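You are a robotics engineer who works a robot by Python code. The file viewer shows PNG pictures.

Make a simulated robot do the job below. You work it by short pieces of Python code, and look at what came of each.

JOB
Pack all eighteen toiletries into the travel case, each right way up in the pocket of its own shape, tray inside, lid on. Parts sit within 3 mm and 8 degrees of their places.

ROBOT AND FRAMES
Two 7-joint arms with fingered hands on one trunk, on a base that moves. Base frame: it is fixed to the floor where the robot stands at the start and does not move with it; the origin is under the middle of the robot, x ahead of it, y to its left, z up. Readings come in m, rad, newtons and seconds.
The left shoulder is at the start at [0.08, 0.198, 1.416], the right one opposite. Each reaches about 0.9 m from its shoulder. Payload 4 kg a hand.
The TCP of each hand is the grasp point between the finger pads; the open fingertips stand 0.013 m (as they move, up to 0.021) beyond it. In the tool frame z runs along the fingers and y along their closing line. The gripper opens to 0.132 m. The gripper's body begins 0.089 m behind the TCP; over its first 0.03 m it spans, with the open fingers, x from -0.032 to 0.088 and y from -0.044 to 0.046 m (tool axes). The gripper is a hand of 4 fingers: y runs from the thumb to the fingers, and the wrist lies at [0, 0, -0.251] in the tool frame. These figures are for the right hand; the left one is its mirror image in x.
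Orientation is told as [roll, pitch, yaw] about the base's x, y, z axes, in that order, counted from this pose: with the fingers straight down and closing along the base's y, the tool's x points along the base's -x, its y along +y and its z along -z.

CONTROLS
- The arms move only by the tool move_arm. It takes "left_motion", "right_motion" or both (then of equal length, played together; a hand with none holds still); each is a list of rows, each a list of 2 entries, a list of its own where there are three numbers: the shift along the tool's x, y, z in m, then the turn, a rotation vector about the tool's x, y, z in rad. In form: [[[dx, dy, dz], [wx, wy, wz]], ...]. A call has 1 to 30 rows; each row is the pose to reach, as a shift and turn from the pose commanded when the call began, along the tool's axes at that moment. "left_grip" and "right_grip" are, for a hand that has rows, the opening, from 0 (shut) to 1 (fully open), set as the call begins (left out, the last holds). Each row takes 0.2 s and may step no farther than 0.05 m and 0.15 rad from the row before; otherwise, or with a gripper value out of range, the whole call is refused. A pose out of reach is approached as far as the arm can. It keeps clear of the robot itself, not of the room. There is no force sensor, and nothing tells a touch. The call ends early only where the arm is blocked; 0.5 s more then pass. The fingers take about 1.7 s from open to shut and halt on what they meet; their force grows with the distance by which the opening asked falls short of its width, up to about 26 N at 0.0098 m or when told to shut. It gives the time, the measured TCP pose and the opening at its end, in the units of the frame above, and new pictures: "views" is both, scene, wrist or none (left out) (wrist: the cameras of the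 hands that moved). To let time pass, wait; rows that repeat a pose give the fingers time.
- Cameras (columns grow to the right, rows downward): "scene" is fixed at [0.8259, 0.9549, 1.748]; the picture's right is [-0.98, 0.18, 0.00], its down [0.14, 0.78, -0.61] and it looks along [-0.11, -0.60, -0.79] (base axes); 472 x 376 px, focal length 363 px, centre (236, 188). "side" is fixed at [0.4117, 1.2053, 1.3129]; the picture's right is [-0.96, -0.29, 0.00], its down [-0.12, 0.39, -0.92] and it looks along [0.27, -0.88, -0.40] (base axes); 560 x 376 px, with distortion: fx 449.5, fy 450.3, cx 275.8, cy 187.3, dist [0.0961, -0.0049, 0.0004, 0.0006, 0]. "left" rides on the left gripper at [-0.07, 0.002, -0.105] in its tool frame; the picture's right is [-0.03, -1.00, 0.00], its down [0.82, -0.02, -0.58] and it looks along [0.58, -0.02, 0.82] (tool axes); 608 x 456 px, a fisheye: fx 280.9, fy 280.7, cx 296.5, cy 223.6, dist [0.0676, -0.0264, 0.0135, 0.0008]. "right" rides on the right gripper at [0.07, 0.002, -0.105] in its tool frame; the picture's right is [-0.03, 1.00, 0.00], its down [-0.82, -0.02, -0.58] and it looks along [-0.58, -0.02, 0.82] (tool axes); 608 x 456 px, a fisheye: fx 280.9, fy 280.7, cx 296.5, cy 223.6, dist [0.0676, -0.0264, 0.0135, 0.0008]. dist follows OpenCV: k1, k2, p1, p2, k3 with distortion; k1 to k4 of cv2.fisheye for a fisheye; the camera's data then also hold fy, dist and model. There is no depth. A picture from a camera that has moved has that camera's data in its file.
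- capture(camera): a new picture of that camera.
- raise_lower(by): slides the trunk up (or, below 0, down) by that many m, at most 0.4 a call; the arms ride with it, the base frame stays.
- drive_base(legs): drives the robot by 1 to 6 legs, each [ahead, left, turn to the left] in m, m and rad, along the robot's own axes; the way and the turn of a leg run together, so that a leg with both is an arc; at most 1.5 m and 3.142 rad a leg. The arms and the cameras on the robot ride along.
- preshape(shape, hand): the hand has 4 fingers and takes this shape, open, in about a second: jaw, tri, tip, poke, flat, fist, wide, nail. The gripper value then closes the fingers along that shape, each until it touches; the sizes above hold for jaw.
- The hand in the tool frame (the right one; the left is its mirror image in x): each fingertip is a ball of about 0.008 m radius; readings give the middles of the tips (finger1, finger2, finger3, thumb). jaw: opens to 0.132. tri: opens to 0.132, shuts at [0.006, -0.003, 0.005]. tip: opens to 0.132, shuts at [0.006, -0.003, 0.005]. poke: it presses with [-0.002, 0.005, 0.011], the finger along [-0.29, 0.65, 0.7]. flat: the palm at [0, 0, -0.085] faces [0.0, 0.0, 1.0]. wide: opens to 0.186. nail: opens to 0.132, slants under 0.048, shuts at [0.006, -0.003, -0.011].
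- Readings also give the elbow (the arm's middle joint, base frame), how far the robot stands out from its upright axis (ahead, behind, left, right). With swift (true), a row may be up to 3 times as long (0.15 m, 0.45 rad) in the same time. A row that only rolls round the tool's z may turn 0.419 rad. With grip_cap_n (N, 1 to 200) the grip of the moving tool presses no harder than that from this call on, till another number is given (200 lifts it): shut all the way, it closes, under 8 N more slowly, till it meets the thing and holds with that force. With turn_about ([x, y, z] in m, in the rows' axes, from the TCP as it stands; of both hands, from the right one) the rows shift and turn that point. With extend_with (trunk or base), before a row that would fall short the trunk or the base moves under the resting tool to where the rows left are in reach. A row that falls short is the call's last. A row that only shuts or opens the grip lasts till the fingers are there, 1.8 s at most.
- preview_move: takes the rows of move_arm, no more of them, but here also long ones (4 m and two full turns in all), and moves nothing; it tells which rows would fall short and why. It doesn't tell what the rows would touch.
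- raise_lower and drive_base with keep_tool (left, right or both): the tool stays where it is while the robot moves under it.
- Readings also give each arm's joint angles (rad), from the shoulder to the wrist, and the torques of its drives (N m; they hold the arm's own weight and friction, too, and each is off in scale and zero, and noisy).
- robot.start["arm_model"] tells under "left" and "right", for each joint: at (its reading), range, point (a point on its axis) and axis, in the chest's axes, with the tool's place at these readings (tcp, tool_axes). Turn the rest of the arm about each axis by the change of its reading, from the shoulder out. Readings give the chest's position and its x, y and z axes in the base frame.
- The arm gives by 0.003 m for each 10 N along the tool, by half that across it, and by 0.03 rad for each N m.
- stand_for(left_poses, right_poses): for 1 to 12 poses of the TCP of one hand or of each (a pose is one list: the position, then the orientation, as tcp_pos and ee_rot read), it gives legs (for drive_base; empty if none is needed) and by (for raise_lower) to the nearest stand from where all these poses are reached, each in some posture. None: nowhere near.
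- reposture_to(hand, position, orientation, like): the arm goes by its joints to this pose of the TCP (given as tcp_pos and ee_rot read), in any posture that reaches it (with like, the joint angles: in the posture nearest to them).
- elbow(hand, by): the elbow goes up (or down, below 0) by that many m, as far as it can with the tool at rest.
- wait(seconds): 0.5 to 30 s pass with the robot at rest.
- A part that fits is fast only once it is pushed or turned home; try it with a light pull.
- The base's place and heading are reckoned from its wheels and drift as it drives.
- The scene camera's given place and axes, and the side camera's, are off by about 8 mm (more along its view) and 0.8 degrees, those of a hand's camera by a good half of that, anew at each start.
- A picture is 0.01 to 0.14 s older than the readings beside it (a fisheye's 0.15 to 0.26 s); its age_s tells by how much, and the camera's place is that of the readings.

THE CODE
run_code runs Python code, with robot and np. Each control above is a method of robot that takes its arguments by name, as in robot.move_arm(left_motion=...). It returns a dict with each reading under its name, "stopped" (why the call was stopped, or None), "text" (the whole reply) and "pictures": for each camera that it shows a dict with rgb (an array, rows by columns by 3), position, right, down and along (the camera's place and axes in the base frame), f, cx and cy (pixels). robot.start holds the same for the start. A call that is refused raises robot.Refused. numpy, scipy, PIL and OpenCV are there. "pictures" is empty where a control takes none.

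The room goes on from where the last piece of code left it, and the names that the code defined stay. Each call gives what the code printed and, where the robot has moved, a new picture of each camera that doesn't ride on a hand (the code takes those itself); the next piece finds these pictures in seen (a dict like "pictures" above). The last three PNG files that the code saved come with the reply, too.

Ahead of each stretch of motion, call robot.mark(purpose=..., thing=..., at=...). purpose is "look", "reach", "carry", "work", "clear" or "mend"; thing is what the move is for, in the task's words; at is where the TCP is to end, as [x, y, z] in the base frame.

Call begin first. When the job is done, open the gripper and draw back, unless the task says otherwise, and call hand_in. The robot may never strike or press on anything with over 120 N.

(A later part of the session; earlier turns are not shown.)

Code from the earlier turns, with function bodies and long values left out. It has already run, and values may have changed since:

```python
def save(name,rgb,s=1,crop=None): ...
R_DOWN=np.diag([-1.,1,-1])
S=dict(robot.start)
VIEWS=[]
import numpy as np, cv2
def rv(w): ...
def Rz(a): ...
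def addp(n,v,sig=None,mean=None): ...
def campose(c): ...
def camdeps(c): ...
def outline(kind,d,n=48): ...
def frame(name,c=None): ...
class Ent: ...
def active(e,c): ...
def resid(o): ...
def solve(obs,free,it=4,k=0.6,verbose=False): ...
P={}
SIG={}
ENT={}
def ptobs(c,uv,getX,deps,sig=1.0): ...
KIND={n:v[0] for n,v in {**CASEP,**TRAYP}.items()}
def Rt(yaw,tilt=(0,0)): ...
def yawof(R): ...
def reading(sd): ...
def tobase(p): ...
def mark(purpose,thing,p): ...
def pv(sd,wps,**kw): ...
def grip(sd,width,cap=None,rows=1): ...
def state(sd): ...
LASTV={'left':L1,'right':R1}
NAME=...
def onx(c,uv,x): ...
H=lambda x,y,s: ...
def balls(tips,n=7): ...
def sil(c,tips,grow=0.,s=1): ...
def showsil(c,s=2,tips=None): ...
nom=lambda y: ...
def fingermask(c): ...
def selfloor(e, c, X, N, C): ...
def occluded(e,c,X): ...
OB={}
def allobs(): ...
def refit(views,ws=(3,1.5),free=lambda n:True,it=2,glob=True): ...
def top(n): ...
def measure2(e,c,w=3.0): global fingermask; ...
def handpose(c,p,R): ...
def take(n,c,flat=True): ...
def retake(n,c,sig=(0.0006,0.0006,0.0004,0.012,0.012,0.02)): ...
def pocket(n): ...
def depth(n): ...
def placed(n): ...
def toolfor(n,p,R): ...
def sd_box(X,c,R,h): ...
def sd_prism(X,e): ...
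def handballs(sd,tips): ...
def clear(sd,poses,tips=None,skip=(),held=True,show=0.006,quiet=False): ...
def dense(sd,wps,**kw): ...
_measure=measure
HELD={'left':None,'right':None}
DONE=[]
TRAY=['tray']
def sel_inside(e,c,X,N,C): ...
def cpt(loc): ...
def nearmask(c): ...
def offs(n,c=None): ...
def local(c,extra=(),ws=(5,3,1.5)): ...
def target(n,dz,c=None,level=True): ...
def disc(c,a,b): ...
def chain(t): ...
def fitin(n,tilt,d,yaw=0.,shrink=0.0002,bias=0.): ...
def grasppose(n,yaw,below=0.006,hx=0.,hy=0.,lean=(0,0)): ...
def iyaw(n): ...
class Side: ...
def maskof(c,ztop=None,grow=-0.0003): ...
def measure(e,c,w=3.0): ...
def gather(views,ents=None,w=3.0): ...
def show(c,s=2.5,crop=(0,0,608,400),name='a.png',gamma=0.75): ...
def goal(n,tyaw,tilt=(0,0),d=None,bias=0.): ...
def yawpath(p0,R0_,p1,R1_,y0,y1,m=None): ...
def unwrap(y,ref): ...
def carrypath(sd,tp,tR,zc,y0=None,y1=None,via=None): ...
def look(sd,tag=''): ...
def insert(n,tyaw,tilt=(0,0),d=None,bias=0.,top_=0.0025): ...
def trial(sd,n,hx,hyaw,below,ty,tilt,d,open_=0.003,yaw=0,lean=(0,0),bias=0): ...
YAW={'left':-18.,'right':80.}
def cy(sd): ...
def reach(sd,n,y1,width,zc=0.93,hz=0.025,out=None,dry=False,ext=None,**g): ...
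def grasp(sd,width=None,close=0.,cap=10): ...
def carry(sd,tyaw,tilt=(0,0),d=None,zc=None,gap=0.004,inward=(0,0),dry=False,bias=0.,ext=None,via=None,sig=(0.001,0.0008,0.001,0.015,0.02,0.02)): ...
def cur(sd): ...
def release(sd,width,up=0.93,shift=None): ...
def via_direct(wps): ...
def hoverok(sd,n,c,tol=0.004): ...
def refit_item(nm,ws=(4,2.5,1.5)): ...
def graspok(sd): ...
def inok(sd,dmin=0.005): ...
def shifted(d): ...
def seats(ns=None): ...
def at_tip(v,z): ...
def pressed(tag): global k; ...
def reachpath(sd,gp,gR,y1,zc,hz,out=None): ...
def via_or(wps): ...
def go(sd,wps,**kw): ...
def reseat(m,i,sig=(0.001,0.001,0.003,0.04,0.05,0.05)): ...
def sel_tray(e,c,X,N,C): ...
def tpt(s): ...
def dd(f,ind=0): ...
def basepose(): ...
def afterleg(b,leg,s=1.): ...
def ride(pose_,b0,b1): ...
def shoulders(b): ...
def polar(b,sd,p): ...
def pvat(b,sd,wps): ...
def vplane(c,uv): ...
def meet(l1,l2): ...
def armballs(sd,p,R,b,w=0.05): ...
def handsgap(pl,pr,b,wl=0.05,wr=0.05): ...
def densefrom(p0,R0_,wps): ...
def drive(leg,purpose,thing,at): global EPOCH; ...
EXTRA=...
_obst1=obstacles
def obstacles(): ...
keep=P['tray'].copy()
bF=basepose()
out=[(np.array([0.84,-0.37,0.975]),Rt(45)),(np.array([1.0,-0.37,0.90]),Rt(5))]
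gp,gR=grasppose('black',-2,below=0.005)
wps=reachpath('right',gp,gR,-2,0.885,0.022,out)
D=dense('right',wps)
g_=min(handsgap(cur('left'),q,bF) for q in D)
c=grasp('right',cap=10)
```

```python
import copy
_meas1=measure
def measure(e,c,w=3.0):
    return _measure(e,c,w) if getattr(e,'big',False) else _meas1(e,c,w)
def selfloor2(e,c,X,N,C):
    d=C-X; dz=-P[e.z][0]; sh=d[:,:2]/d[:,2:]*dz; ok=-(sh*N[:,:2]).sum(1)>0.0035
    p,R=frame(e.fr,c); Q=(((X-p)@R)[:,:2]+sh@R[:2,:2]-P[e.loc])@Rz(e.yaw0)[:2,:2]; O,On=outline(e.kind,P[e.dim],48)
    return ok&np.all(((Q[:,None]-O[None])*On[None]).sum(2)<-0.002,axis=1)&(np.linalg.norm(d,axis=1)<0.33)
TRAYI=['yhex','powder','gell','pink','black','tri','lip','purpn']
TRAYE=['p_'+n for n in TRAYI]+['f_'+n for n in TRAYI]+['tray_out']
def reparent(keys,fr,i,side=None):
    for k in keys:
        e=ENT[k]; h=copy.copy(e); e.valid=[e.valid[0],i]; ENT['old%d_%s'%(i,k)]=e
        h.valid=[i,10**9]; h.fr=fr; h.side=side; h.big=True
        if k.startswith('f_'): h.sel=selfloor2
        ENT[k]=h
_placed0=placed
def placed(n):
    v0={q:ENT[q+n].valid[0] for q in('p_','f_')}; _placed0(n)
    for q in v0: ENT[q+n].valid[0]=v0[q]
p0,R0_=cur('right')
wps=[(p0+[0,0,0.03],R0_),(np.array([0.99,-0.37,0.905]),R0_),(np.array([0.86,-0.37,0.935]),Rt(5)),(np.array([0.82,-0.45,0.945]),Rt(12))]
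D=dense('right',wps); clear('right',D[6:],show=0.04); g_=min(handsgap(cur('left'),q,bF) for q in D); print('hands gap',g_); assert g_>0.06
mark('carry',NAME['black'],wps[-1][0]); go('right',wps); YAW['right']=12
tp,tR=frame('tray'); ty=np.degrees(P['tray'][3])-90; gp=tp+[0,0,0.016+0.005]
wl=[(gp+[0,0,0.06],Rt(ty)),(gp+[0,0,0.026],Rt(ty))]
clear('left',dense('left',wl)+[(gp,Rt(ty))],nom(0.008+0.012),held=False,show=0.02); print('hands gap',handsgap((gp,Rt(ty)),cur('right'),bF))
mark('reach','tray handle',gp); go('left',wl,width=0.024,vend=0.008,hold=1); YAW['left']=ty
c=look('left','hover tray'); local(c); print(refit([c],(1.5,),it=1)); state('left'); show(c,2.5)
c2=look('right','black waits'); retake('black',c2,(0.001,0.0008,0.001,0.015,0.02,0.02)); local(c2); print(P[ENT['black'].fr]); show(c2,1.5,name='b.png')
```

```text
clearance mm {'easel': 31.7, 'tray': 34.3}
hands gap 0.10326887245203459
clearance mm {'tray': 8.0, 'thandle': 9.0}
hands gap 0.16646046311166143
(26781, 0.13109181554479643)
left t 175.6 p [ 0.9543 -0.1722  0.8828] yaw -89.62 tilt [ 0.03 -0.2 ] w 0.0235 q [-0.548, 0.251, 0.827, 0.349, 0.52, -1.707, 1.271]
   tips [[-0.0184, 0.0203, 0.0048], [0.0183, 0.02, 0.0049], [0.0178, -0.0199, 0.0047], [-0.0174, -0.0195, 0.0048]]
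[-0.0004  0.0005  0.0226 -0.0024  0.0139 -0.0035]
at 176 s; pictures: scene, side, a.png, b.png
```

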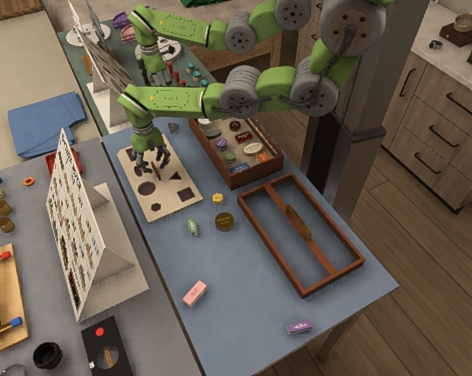

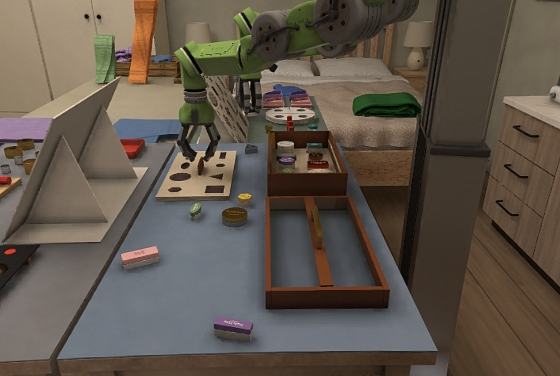

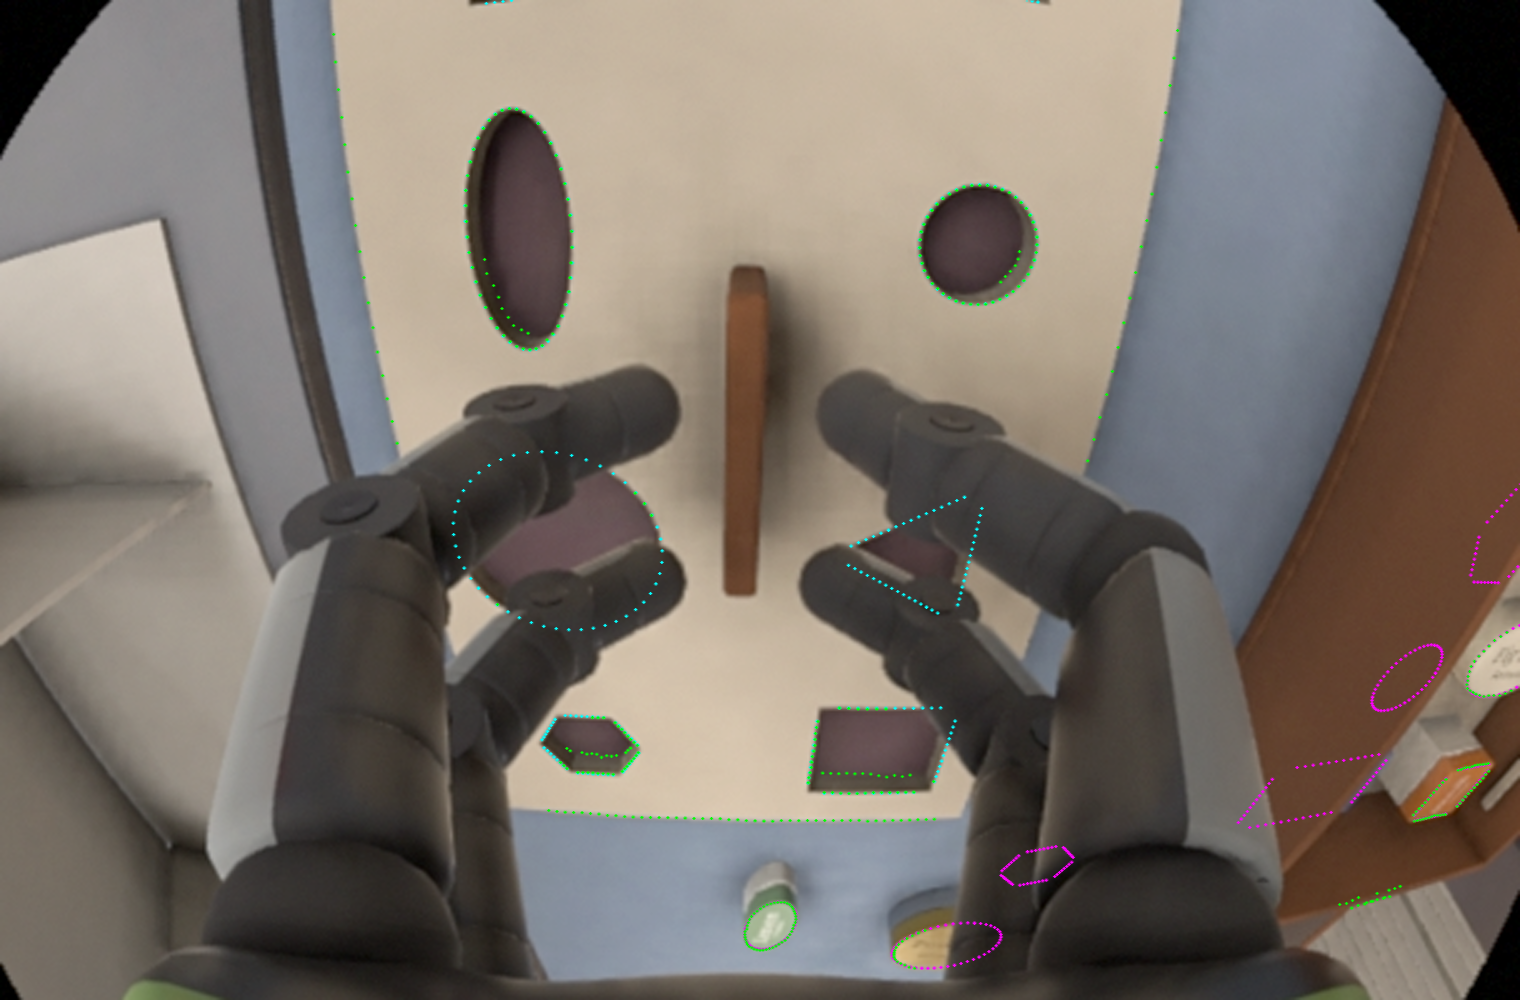

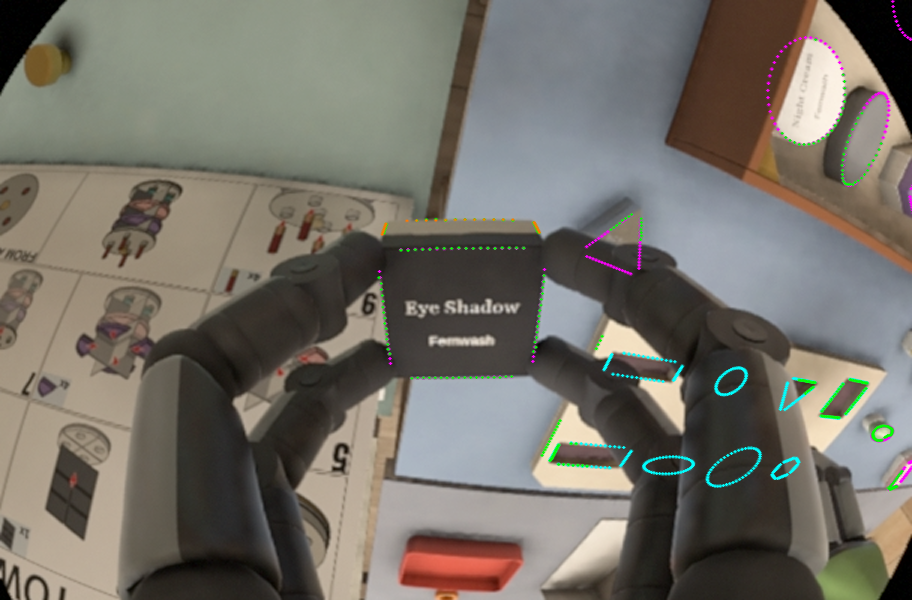

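```python
def takebig(name,keys,fr0,c,tie=True):
    sd=c['side']; p,R=frame(fr0); k='h_%s%d'%(name,c['id']); addp(k,handpose(c,p,R),[0.003,0.003,0.002,0.03,0.03,0.03]); reparent(keys,k,c['id'],sd); HELD[sd]=name; BIG[name]=k
    if tie:
        def fn(c=c,k=k,z0=p[2]):
            q,Q=frame(k,c); return np.array([(q[2]-z0)/0.0006,Q[0,2]/0.01,Q[1,2]/0.005])
        EXTRA.append(dict(fn=fn,deps=[k]+camdeps(c),sig=1.0,k=3))
    return k
def retakebig(name,keys,c,sig=(0.0006,0.0006,0.0008,0.02,0.02,0.01)):
    k0=BIG[name]; k='h_%s%d'%(name,c['id']); addp(k,P[k0]); reparent(keys,k,c['id'],c['side']); BIG[name]=k; sg=np.array(sig)
    EXTRA.append(dict(fn=lambda k=k,k0=k0,sg=sg:(P[k]-P[k0])/sg,deps=[k,k0],sig=1.0,k=2)); return k
BIG={}
tp,tR=frame('tray'); ty=np.degrees(P['tray'][3])-90; gp=tp+[0,0,0.016+0.005]
go('left',[(gp,Rt(ty))],vend=0.005); grip('left',0,cap=200)
c=look('left','grasp tray'); k=takebig('tray',TRAYE,'tray',c); print(local(c,(k,))); state('left'); print(P[k],SIG[k]); print(frame(k,c)[0]-tp); show(c,2.5); print(S['left_joint torques'])
```

```text
(289, 0.1429945344662759)
left t 178.5 p [ 0.9545 -0.1718  0.854 ] yaw -89.84 tilt [-0.19  0.06] w 0.0047 q [-0.545, 0.319, 0.71, 0.326, 0.485, -1.614, 1.222]
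   tips [[-0.0178, 0.0087, 0.0047], [0.0183, 0.0091, 0.0035], [0.0179, -0.0085, 0.0046], [-0.0183, -0.008, 0.0037]]
[0.0003 0.0003 0.019  0.002  0.0042 1.5788] [0.     0.     0.     0.0009 0.0004 0.0004]
[0.0001 0.0007 0.0007]
[0.7, 20.86, 17.1, 7.05, 0.08, 0.01, 0.11]
at 179 s; pictures: scene, side, a.png
```

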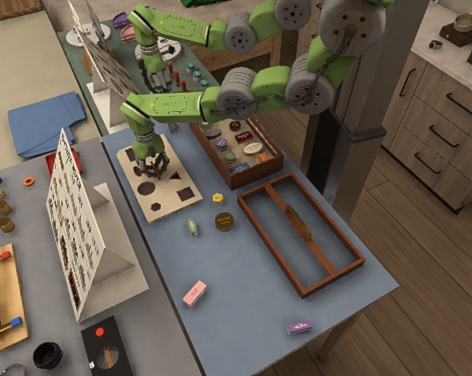

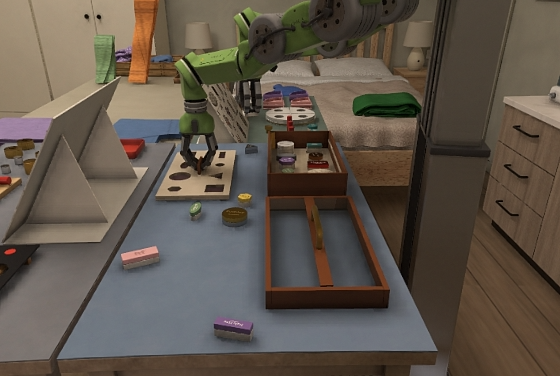

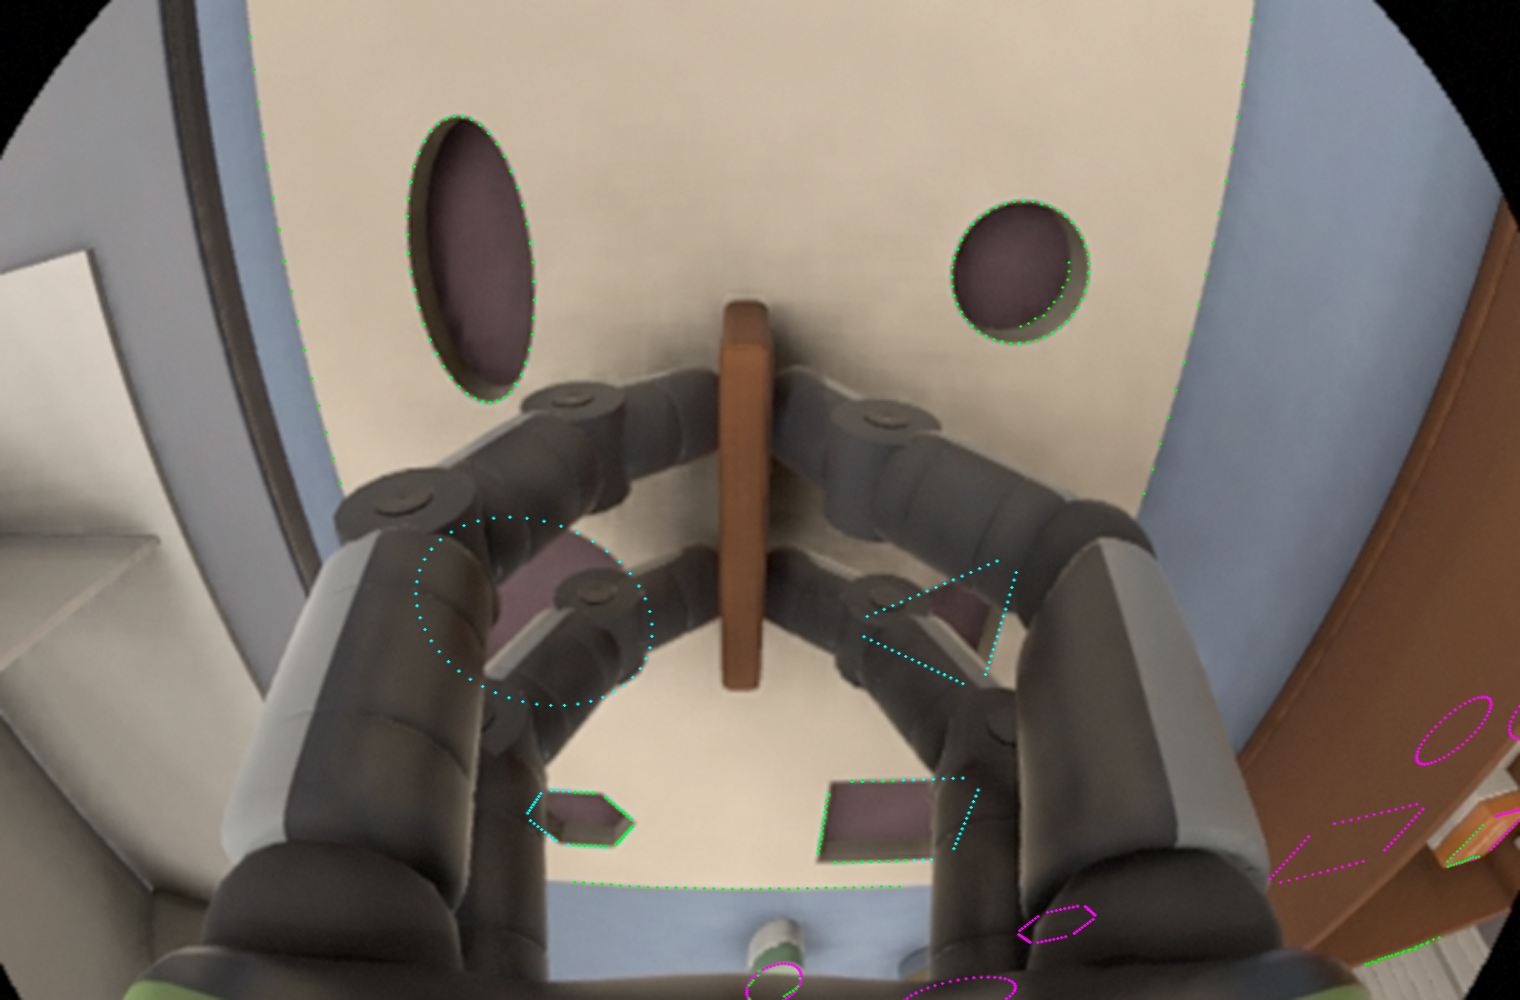

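```python
def trayent(c):
    for k,e in ENT.items():
        if e.name=='tray_out' and e.valid[0]<=c['id']<e.valid[1]: return e
def through_rect(C,X,p,R,h,zs,grow=0.001):
    Cl=(C-p)@R; Xl=(X-p)@R; out=np.zeros(len(X),bool)
    for z in zs:
        s=(z-Cl[2])/(Xl[:,2]-Cl[2]+1e-12); Q=Cl+s[:,None]*(Xl-Cl)
        out|=(s>0)&(s<0.998)&(abs(Q[:,0])<h[0]+grow)&(abs(Q[:,1])<h[1]+grow)
    return out
_occl0=occluded
def occluded(e,c,X):
    out=_occl0(e,c,X); t=trayent(c)
    if t is not None and active(t,c):
        p,R=frame(t.fr,c); C=campose(c)[0]
        if e.fr!=t.fr and not (e.name.replace('s_','') in TRAYI): out=out|through_rect(C,X,p,R,P['d_tray'],(0,-0.012),0.0008)
        h=P['d_th']; out=out|through_rect(C,X,p,R,(0.0036,h[1]),np.linspace(0.002,h[2],14),0.0015)
    return out
p0,R0_=cur('left'); mark('carry','tray',[0.668,-0.169,0.906])
go('left',[(np.r_[p0[:2],0.946],R0_)],vmax=0.03,acc=0.01,vend=0.006,hold=1)
c=look('left','tray lifted'); k=retakebig('tray',TRAYE,c); print(local(c,(k,))); state('left'); print(P[k],SIG[k]); print(frame(k,c)); show(c,2.5); print(S['left_joint torques'],S['trunk travel left (down, up)'])
```

```text
(514, 0.1294957578992925)
left t 180.8 p [ 0.9552 -0.1723  0.9469] yaw -89.90 tilt [-0.02  0.15] w 0.0047 q [-0.545, 0.173, 1.059, 0.335, 0.614, -1.902, 1.354]
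   tips [[-0.0178, 0.0087, 0.0047], [0.0183, 0.0091, 0.0035], [0.0179, -0.0085, 0.0046], [-0.0183, -0.008, 0.0037]]
[0.0003 0.0003 0.019  0.0007 0.0057 1.5792] [0.     0.     0.     0.0009 0.0004 0.0004]
(array([ 0.9555, -0.172 ,  0.9279]), array([[ 0.9999, -0.0101,  0.0019],
       [ 0.0101,  0.9999, -0.0054],
       [-0.0019,  0.0054,  1.    ]]))
[0.62, 19.42, 18.63, 7.89, -0.02, 0.19, 0.05] [-0.831, 0.009]
at 181 s; pictures: scene, side, a.png
```

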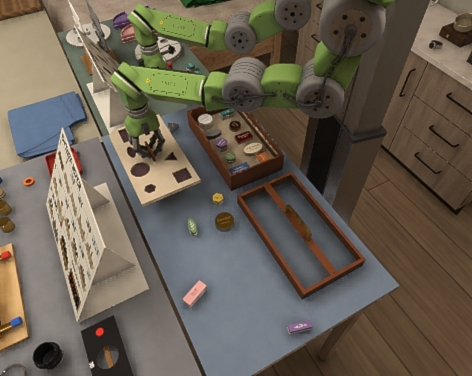

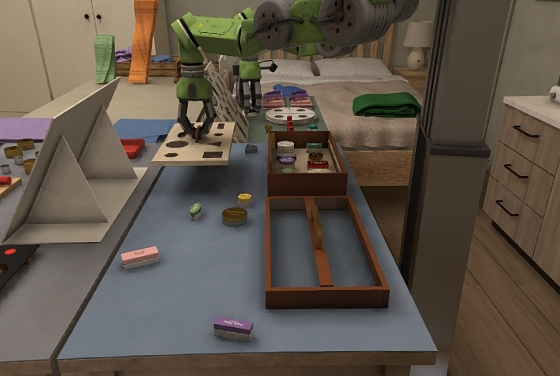

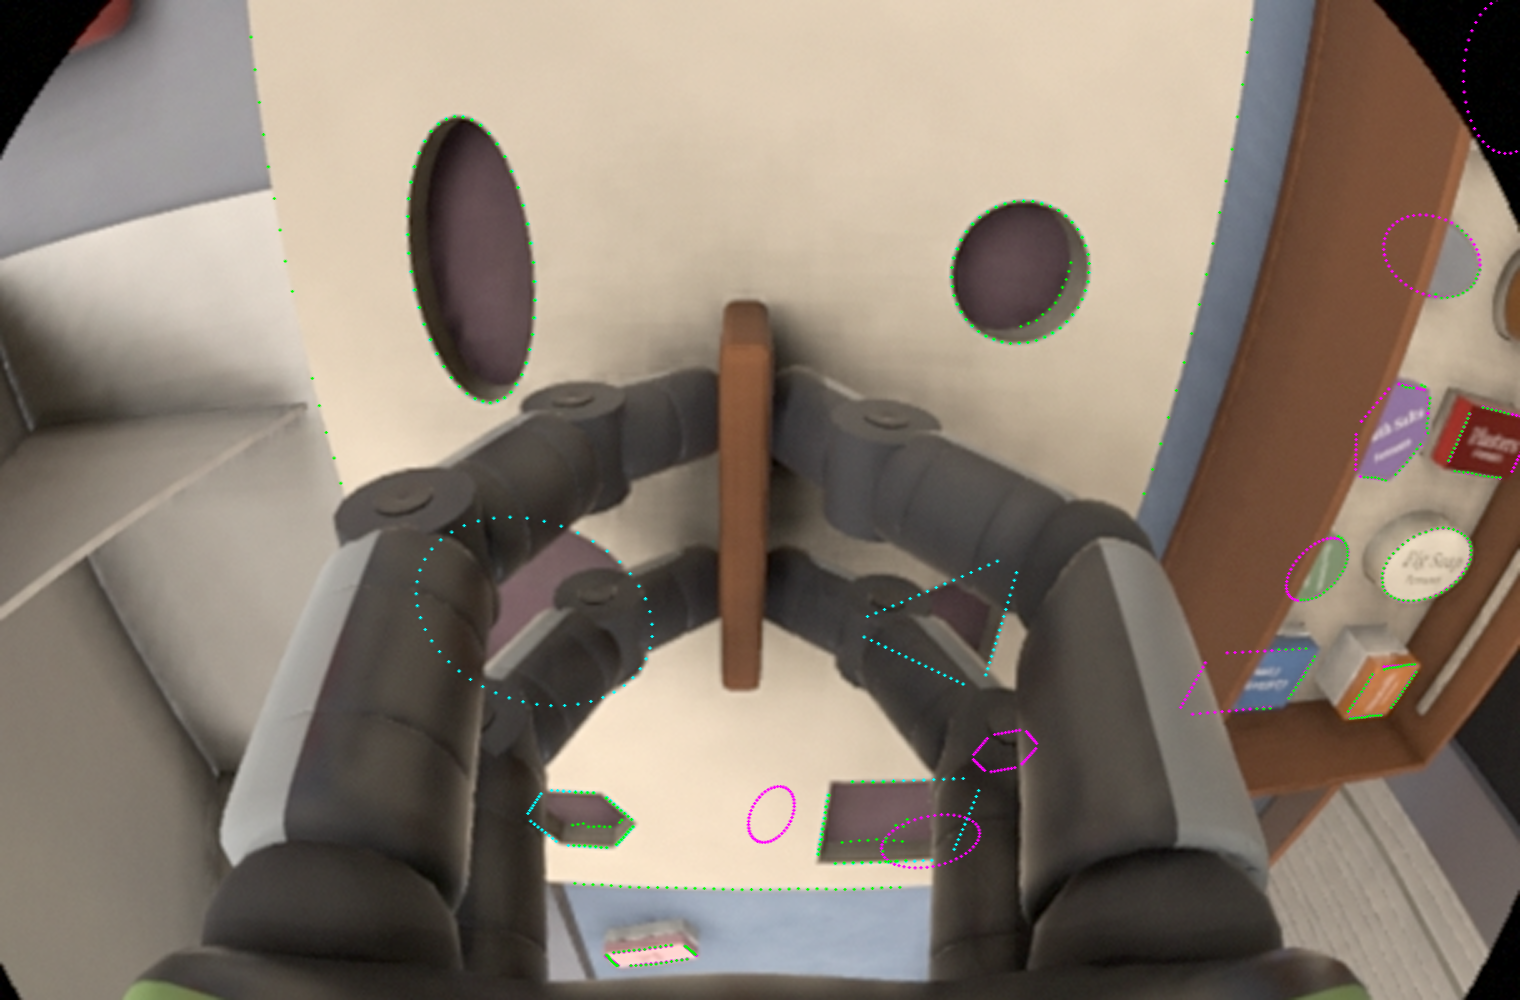

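```python
from scipy.optimize import least_squares
def legto(sl,hd):
    b0=basepose(); t=np.radians(hd)-np.arctan2(b0[1][1,0],b0[1][0,0])
    x=least_squares(lambda x:shoulders(afterleg(b0,[x[0],x[1],t]))['left']-np.array(sl),[0,0]).x; return [float(x[0]),float(x[1]),float(t)]
bF=basepose(); LEG=legto((0.474,0.195),-23.5); b1=afterleg(bF,LEG); print(LEG,b1[0],shoulders(b1))
ss=np.linspace(0,1,15); D=[ride(cur('right'),bF,afterleg(bF,LEG,s)) for s in ss]; clear('right',D,show=0.06); print('right ends',D[-1][0],yawof(D[-1][1]))
T_=frame(BIG['tray'],LASTV['left']); print('tray ends',ride(T_,bF,b1)[0])
print('leg',[(afterleg(bF,LEG,s)[1].T@(np.array([0.57,-0.40,0])-afterleg(bF,LEG,s)[0]))[:2] for s in(0,.33,.66,1)])
cp,cR=frame('case')
print(pvat(b1,'left',[(np.r_[cp[:2],0.946],Rt(-90)),(np.r_[cp[:2],0.905],Rt(-90))]),polar(b1,'left',cp))
print(pvat(b1,'left',[(np.array([0.9,0.0,0.93]),Rt(-90)),(np.array([1.0132,0.2673,0.90]),Rt(-156)),(np.array([1.0132,0.2673,0.842]),Rt(-156))]),polar(b1,'left',P['i_pink']))
for n in('black','tri','lip'):
    q=cp+cR@np.r_[P['l_'+n],0]; print(n,pvat(b1,'right',[(np.array([0.68,-0.3,0.945]),Rt(0)),(np.r_[q[:2],0.945],Rt(0)),(np.r_[q[:2],0.90],Rt(0))]),polar(b1,'right',q))
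print(polar(b1,'right',P['i_tri']),polar(b1,'right',P['i_lip']),polar(b1,'left',P['i_purpn']))
```

```text
[-0.14882833119227537, 0.008741672393732584, -0.2186338910553863] [0.3217 0.0453 0.    ] {'left': array([0.474, 0.195]), 'right': array([ 0.3161, -0.1682])}
clearance mm {}
right ends [ 0.5778 -0.4663  0.9447] -0.2391901677664894
tray ends [ 0.7687 -0.223   0.9279]
leg [array([ 0.1819, -0.365 ]), array([ 0.2569, -0.3521]), array([ 0.3308, -0.3338]), array([ 0.4053, -0.3094])]
every row is in reach (0.413, -38.5)
every row is in reach (0.544, 31.1)
black right hand would fall short: row 8, 9, 10, 11, 12, 13 (row 8: the arm would meet the other arm; short by 0.027 m and 0.0 rad; no clear posture reaches the last pose from here; it does with the base 0.071 m ahead and 0.071 to the left; it does with the tool turned by [0.262, -0.07, 0.0] rad about the base axes; with extend_with the robot looks for a place from which the rows are in reach) (0.328, 46.1)
tri right hand would fall short: row 9, 10, 11, 12 (row 9: the arm would meet the other arm; short by 0.011 m and 0.0 rad; another posture of the arm reaches the last pose; with extend_with the robot looks for a place from which the rows are in reach) (0.305, 31.3)
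lip every row is in reach (0.304, 15.4)
(0.542, 2.8) (0.343, -18.8) (0.443, 61.9)
at 181 s; pictures: scene, side
```

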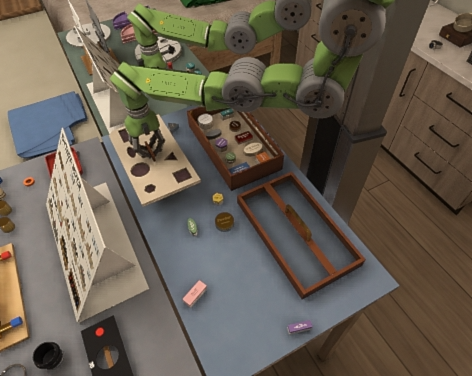

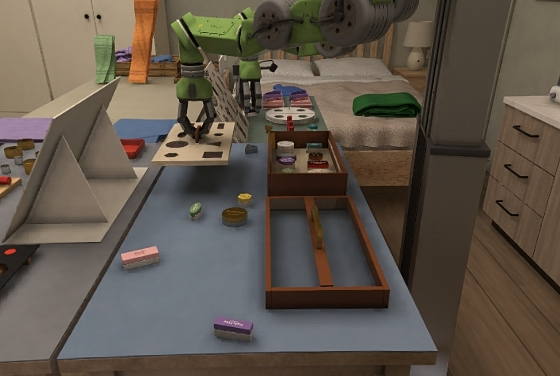

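```python
drive(LEG,'carry','tray',[0.668,-0.169,0.906])
c=look('left','after drive 1b'); k=retakebig('tray',TRAYE,c); print(local(c,(k,'ep3'),ws=(6,3,1.5)))
c2=look('right','after drive 1b'); retake('black',c2,(0.001,0.0008,0.001,0.015,0.02,0.02)); print(local(c2,('ep3',),ws=(4,3,1.5)))
print(P['ep3'],SIG['ep3'],P['v%d'%c['id']],P['v%d'%c2['id']]); state('left'); state('right'); print(P[k],P[ENT['black'].fr]); show(c,2.5); show(c2,2,name='b.png')
b1=basepose(); print(b1[0],shoulders(b1)); YAW['left']=cy('left'); YAW['right']=cy('right')
```

```text
stopped None t 182.8 [0.2919, 0.1449, -0.092] [-0.834, 0.006]
(433, 0.14539927843089845)
Traceback (most recent call last):
  File "code98", line 3, in <module>
    c2=look('right','after drive 1b'); retake('black',c2,(0.001,0.0008,0.001,0.015,0.02,0.02)); print(local(c2,('ep3',),ws=(4,3,1.5)))
                                                                                                      ~~~~~^^^^^^^^^^^^^^^^^^^^^^^^^^
  File "code21", line 11, in local
    OB[c['id']]=gather([c],w=w); ob=[o for o in allobs() if names&set(odeps(o))]; r=solve(ob,lambda k:k in names,it=3)
                ~~~~~~^^^^^^^^^
  File "code94", line 4, in measure
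    return _measure(e,c,w) if getattr(e,'big',False) else _meas1(e,c,w)
                                                          ~~~~~~^^^^^^^
TypeError: 'NoneType' object is not subscriptable
at 183 s; pictures: scene, side
```

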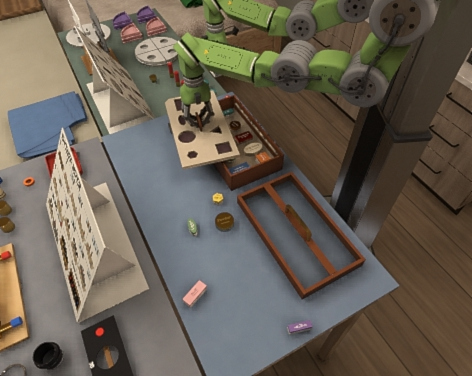

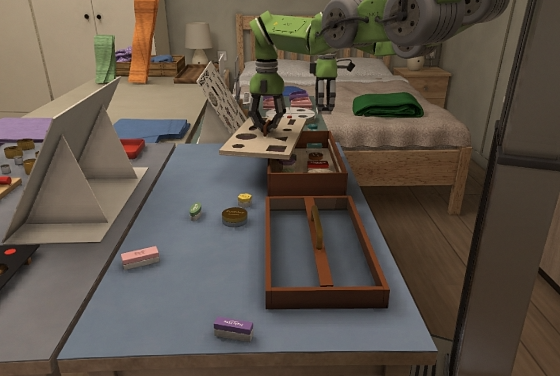

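```python
import re
_frame0=frame
def frame(name,c=None):
    if c is None and name.startswith('h_'): c=VIEWS[int(re.search(r'\d+$',name).group())]
    return _frame0(name,c)
print(local(c2,('ep3',),ws=(4,3,1.5)))
print(P['ep3'],SIG['ep3'],P['v%d'%c['id']],P['v%d'%c2['id']]); state('left'); state('right'); print(P[k],P[ENT['black'].fr]); show(c,2.5); show(c2,2.5,name='b.png')
b1=basepose(); print(b1[0],shoulders(b1)); YAW['left']=cy('left'); YAW['right']=cy('right')
```

```text
(914, 0.19320702199415565)
[ 0.0021 -0.0016 -0.0001  0.0006 -0.001   0.0028] [0.0002 0.0001 0.0001 0.0006 0.0007 0.0006] [ 0.     -0.      0.0007 -0.0003 -0.0007  0.0002] [-0.0004  0.001  -0.0004 -0.0002 -0.0005 -0.0003]
left t 182.8 p [ 0.7683 -0.2218  0.9486] yaw -102.31 tilt [-0.17 -0.09] w 0.0048 q [-0.545, 0.175, 1.058, 0.335, 0.614, -1.902, 1.353]
   tips [[-0.0178, 0.0087, 0.0047], [0.0183, 0.0091, 0.0035], [0.0179, -0.0085, 0.0046], [-0.0183, -0.008, 0.0037]]
right t 182.8 p [ 0.5778 -0.4659  0.9459] yaw -0.30 tilt [-0.04 -0.03] w 0.0411 q [0.44, -0.37, 1.175, 0.953, 2.37, 2.19, -0.051]
   tips [[0.0181, 0.029, 0.0047], [-0.0184, 0.0292, 0.0054], [-0.0179, -0.0284, 0.0056], [0.0178, -0.0276, 0.0054]]
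[0.0003 0.0003 0.019  0.0008 0.0061 1.5802] [-0.0004  0.0005  0.0226 -0.003   0.0122 -0.0021]
[0.3255 0.0432 0.    ] {'left': array([0.4779, 0.1929]), 'right': array([ 0.3199, -0.1703])}
at 183 s; pictures: a.png, b.png
```

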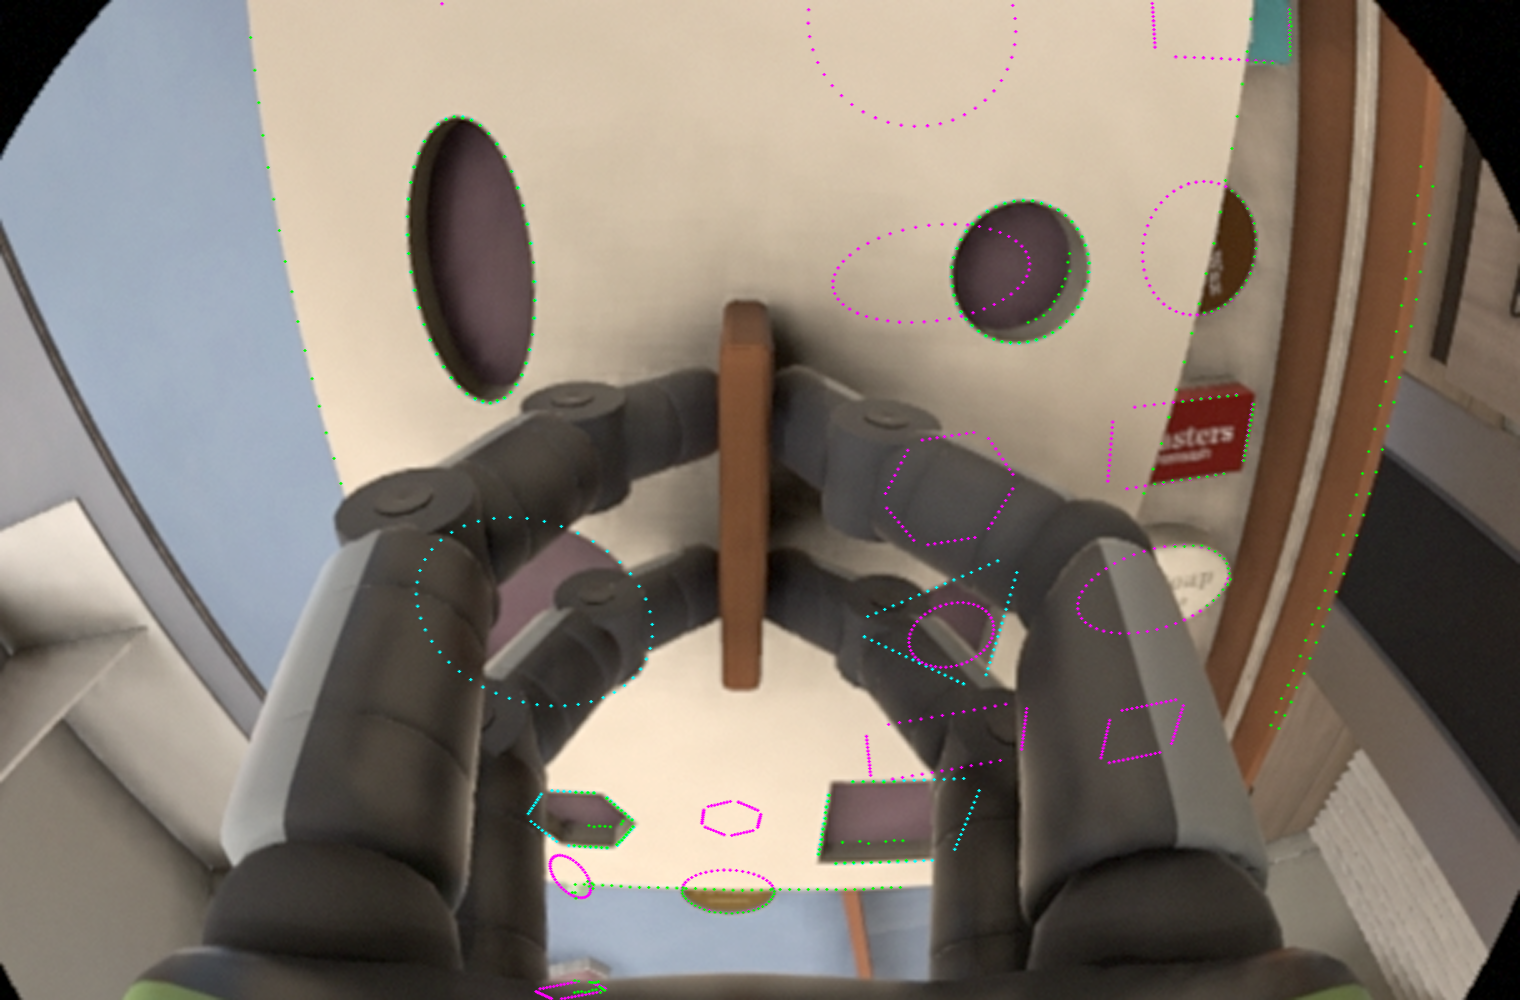

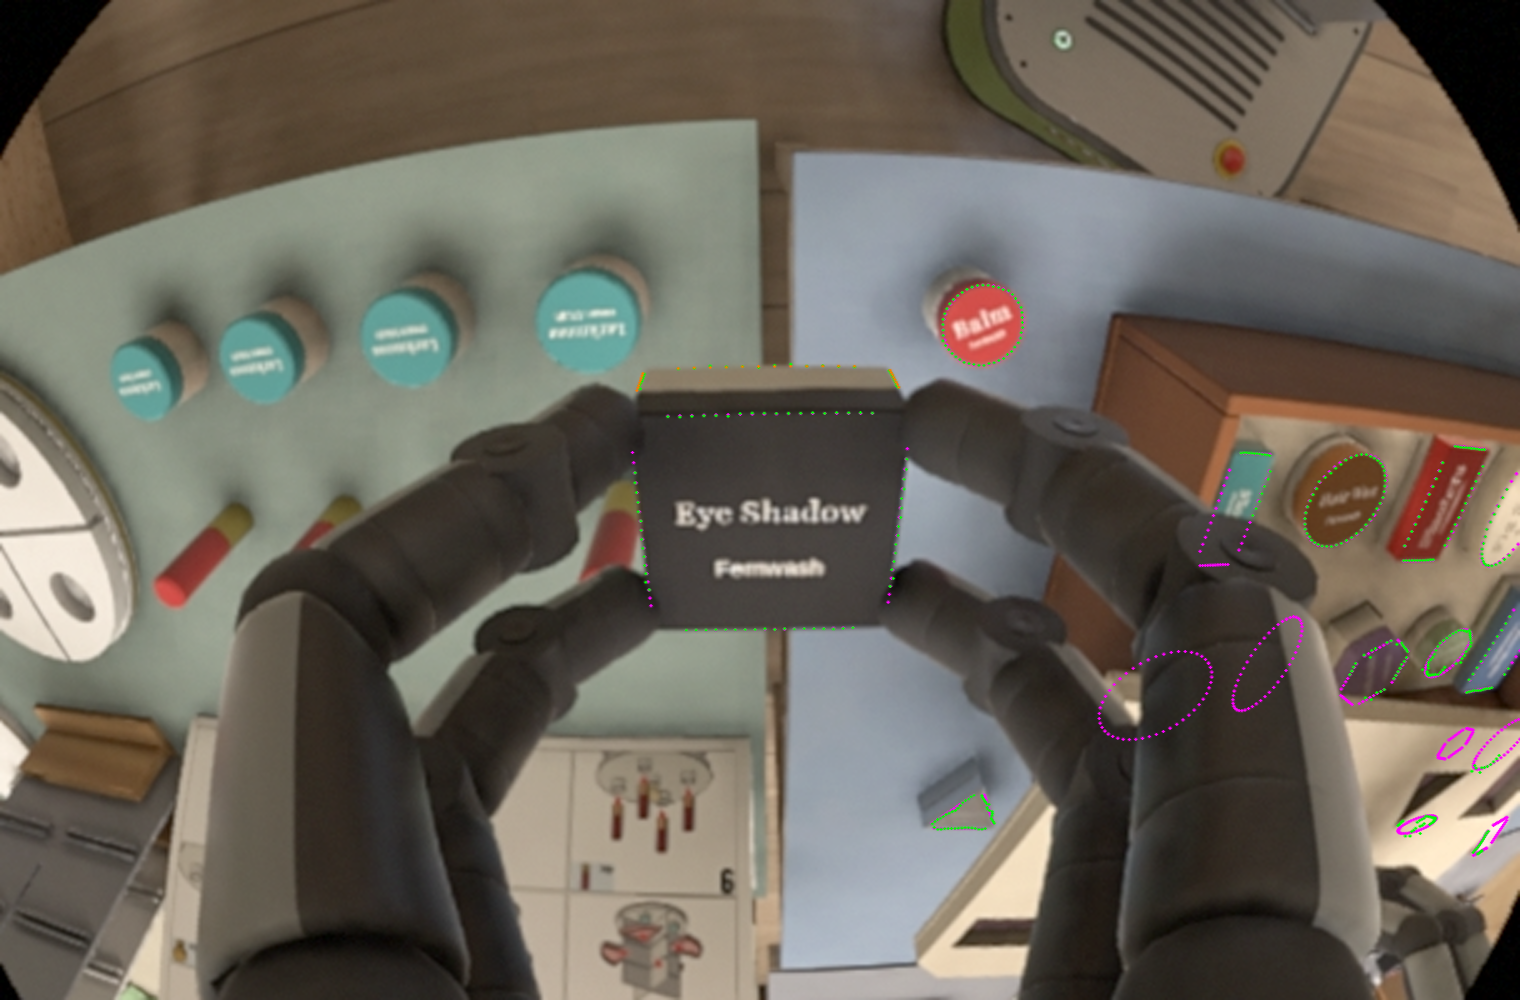

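```python
OB[c2['id']]=[o for o in OB[c2['id']] if not o['e'].name.endswith(('gell','yhex','powder','pink','purpn','phex','ground','blue','white','gray'))]
sel_near=lambda e,c,X,N,C:(((C-X)*N).sum(1)>0.01)&(np.linalg.norm(C-X,axis=1)<0.4)
addp('b_near',[0.],0.3); addp('z_tbot',[-0.0122],0.0004)
for nm,dim,pol in(('rim_out2','d_rim_out',[-1,0,0.3]),('rim_in2','d_rim_in',[-0.3,-0.3,1])):
    e=Ent(nm,'rect',dim,'case',z='z_rim',mode='edge',n=160,valid=[c2['id'],10**9],sel=sel_near,bias='b_near'); ENT[nm]=e
ENT['rim_in2'].valid=[c2['id'],c2['id']+1]
OB[c2['id']]+=gather([c2],[ENT['rim_out2'],ENT['rim_in2']],2.5)
print(solve(allobs(),lambda n:True,it=1)); print(P['ep3'],P['b_near'],[(o['e'].name,len(o['idx']),np.median(resid(o)).round(2)) for o in OB[c2['id']]])
def traygoal(lean,zlow,d=(0,0)):
    """tool pose for the tray centred in the case, leaning about u, its lowest edge at height zlow"""
    cp,cR=frame('case'); R=cR@rv(np.radians([lean,0,0])); s=np.sin(np.radians(abs(lean)))
    p=np.r_[cp[:2]+d,zlow+0.0122+P['d_tray'][1]*s]-R@[0,0,-0.006]*np.array([1,1,0])
    q=P[BIG['tray']]; Rh=R_DOWN@rv([q[3],q[4],0])@Rz(q[5]); tR=R@Rh.T; return p-tR@q[:3],tR
def trayoffs(p,R):
    cp,cR=frame('case'); h=P['d_tray']; out=[]
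    for su,sv in((-1,-1),(1,-1),(-1,1),(1,1)):
        X=(p+R@[su*h[0],sv*h[1],-0.0122]-cp)@cR; out.append([ (P['d_rim_in'][0]-su*X[0])*1000,(P['d_rim_in'][1]-sv*X[1])*1000,(X[2]-P['z_rim'][0])*1000])
    M=cR.T@R; print('centre',((p-cp)@cR*1000).round(2),'yaw %.2f'%np.degrees(np.arctan2(M[1,0],M[0,0])),'tilt',np.degrees([-R[1,2],R[0,2]]).round(2),'\n gaps (u,v,height over rim) at corners --,+-,-+,++',np.round(out,1).tolist())
ZR=P['case'][2]+P['z_rim'][0]
tp,tR=traygoal(2.0,ZR+0.004); p0,R0_=cur('left'); print(tp,p0,handsgap((tp,tR),cur('right'),b1))
mark('carry','tray',traygoal(0,0.876)[0]); go('left',[(np.r_[tp[:2],p0[2]],tR),(tp,tR)],vmax=0.03,acc=0.01,vend=0.004,blend=0.008,hold=1)
c=look('left','tray over case'); k=retakebig('tray',TRAYE,c); print(local(c,(k,))); state('left'); print(P[k],P['v%d'%c['id']]); trayoffs(*frame(k,c)); show(c,2.5)
c2=look('right','tray over case'); save('b.png',(255*(c2['rgb']/255.)**.75).astype(np.uint8),4.5,(330,80,608,400))
```

```text
(28709, 0.1321616416617158)
[ 0.0021 -0.0012 -0.0001  0.0002 -0.0008  0.0021] [-0.0543] [('soap', 20, np.float64(0.21)), ('red', 48, np.float64(0.18)), ('brown', 48, np.float64(0.24)), ('teal', 19, np.float64(-0.11)), ('black', 65, np.float64(-0.06)), ('s_black', 27, np.float64(0.26)), ('tri', 48, np.float64(0.2)), ('lip', 48, np.float64(0.03)), ('rim_out2', 20, np.float64(0.21)), ('rim_in2', 20, np.float64(-0.1))]
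[ 0.6679 -0.1704  0.9378] [ 0.7684 -0.2218  0.9486] 0.14933564211934902
(228, 0.095328757845984)
left t 185.0 p [ 0.6693 -0.1711  0.9372] yaw -91.16 tilt [1.85 0.43] w 0.0051 q [-0.681, -0.34, 1.452, 0.463, 0.634, -1.96, 1.716]
   tips [[-0.0178, 0.0087, 0.0047], [0.0183, 0.0091, 0.0035], [0.0179, -0.0085, 0.0046], [-0.0187, -0.0075, 0.0036]]
[ 0.0002  0.0003  0.019  -0.0024  0.0005  1.5845] [ 0. -0. -0. -0. -0. -0.]
centre [ 1.26 -0.95 77.21] yaw 0.21 tilt [1.88 0.56] 
 gaps (u,v,height over rim) at corners --,+-,-+,++ [[3.1, 0.9, 4.7], [-0.2, 1.5, 2.9], [2.0, 2.6, 15.8], [0.9, 2.0, 13.9]]
at 185 s; pictures: scene, side, a.png, b.png
```

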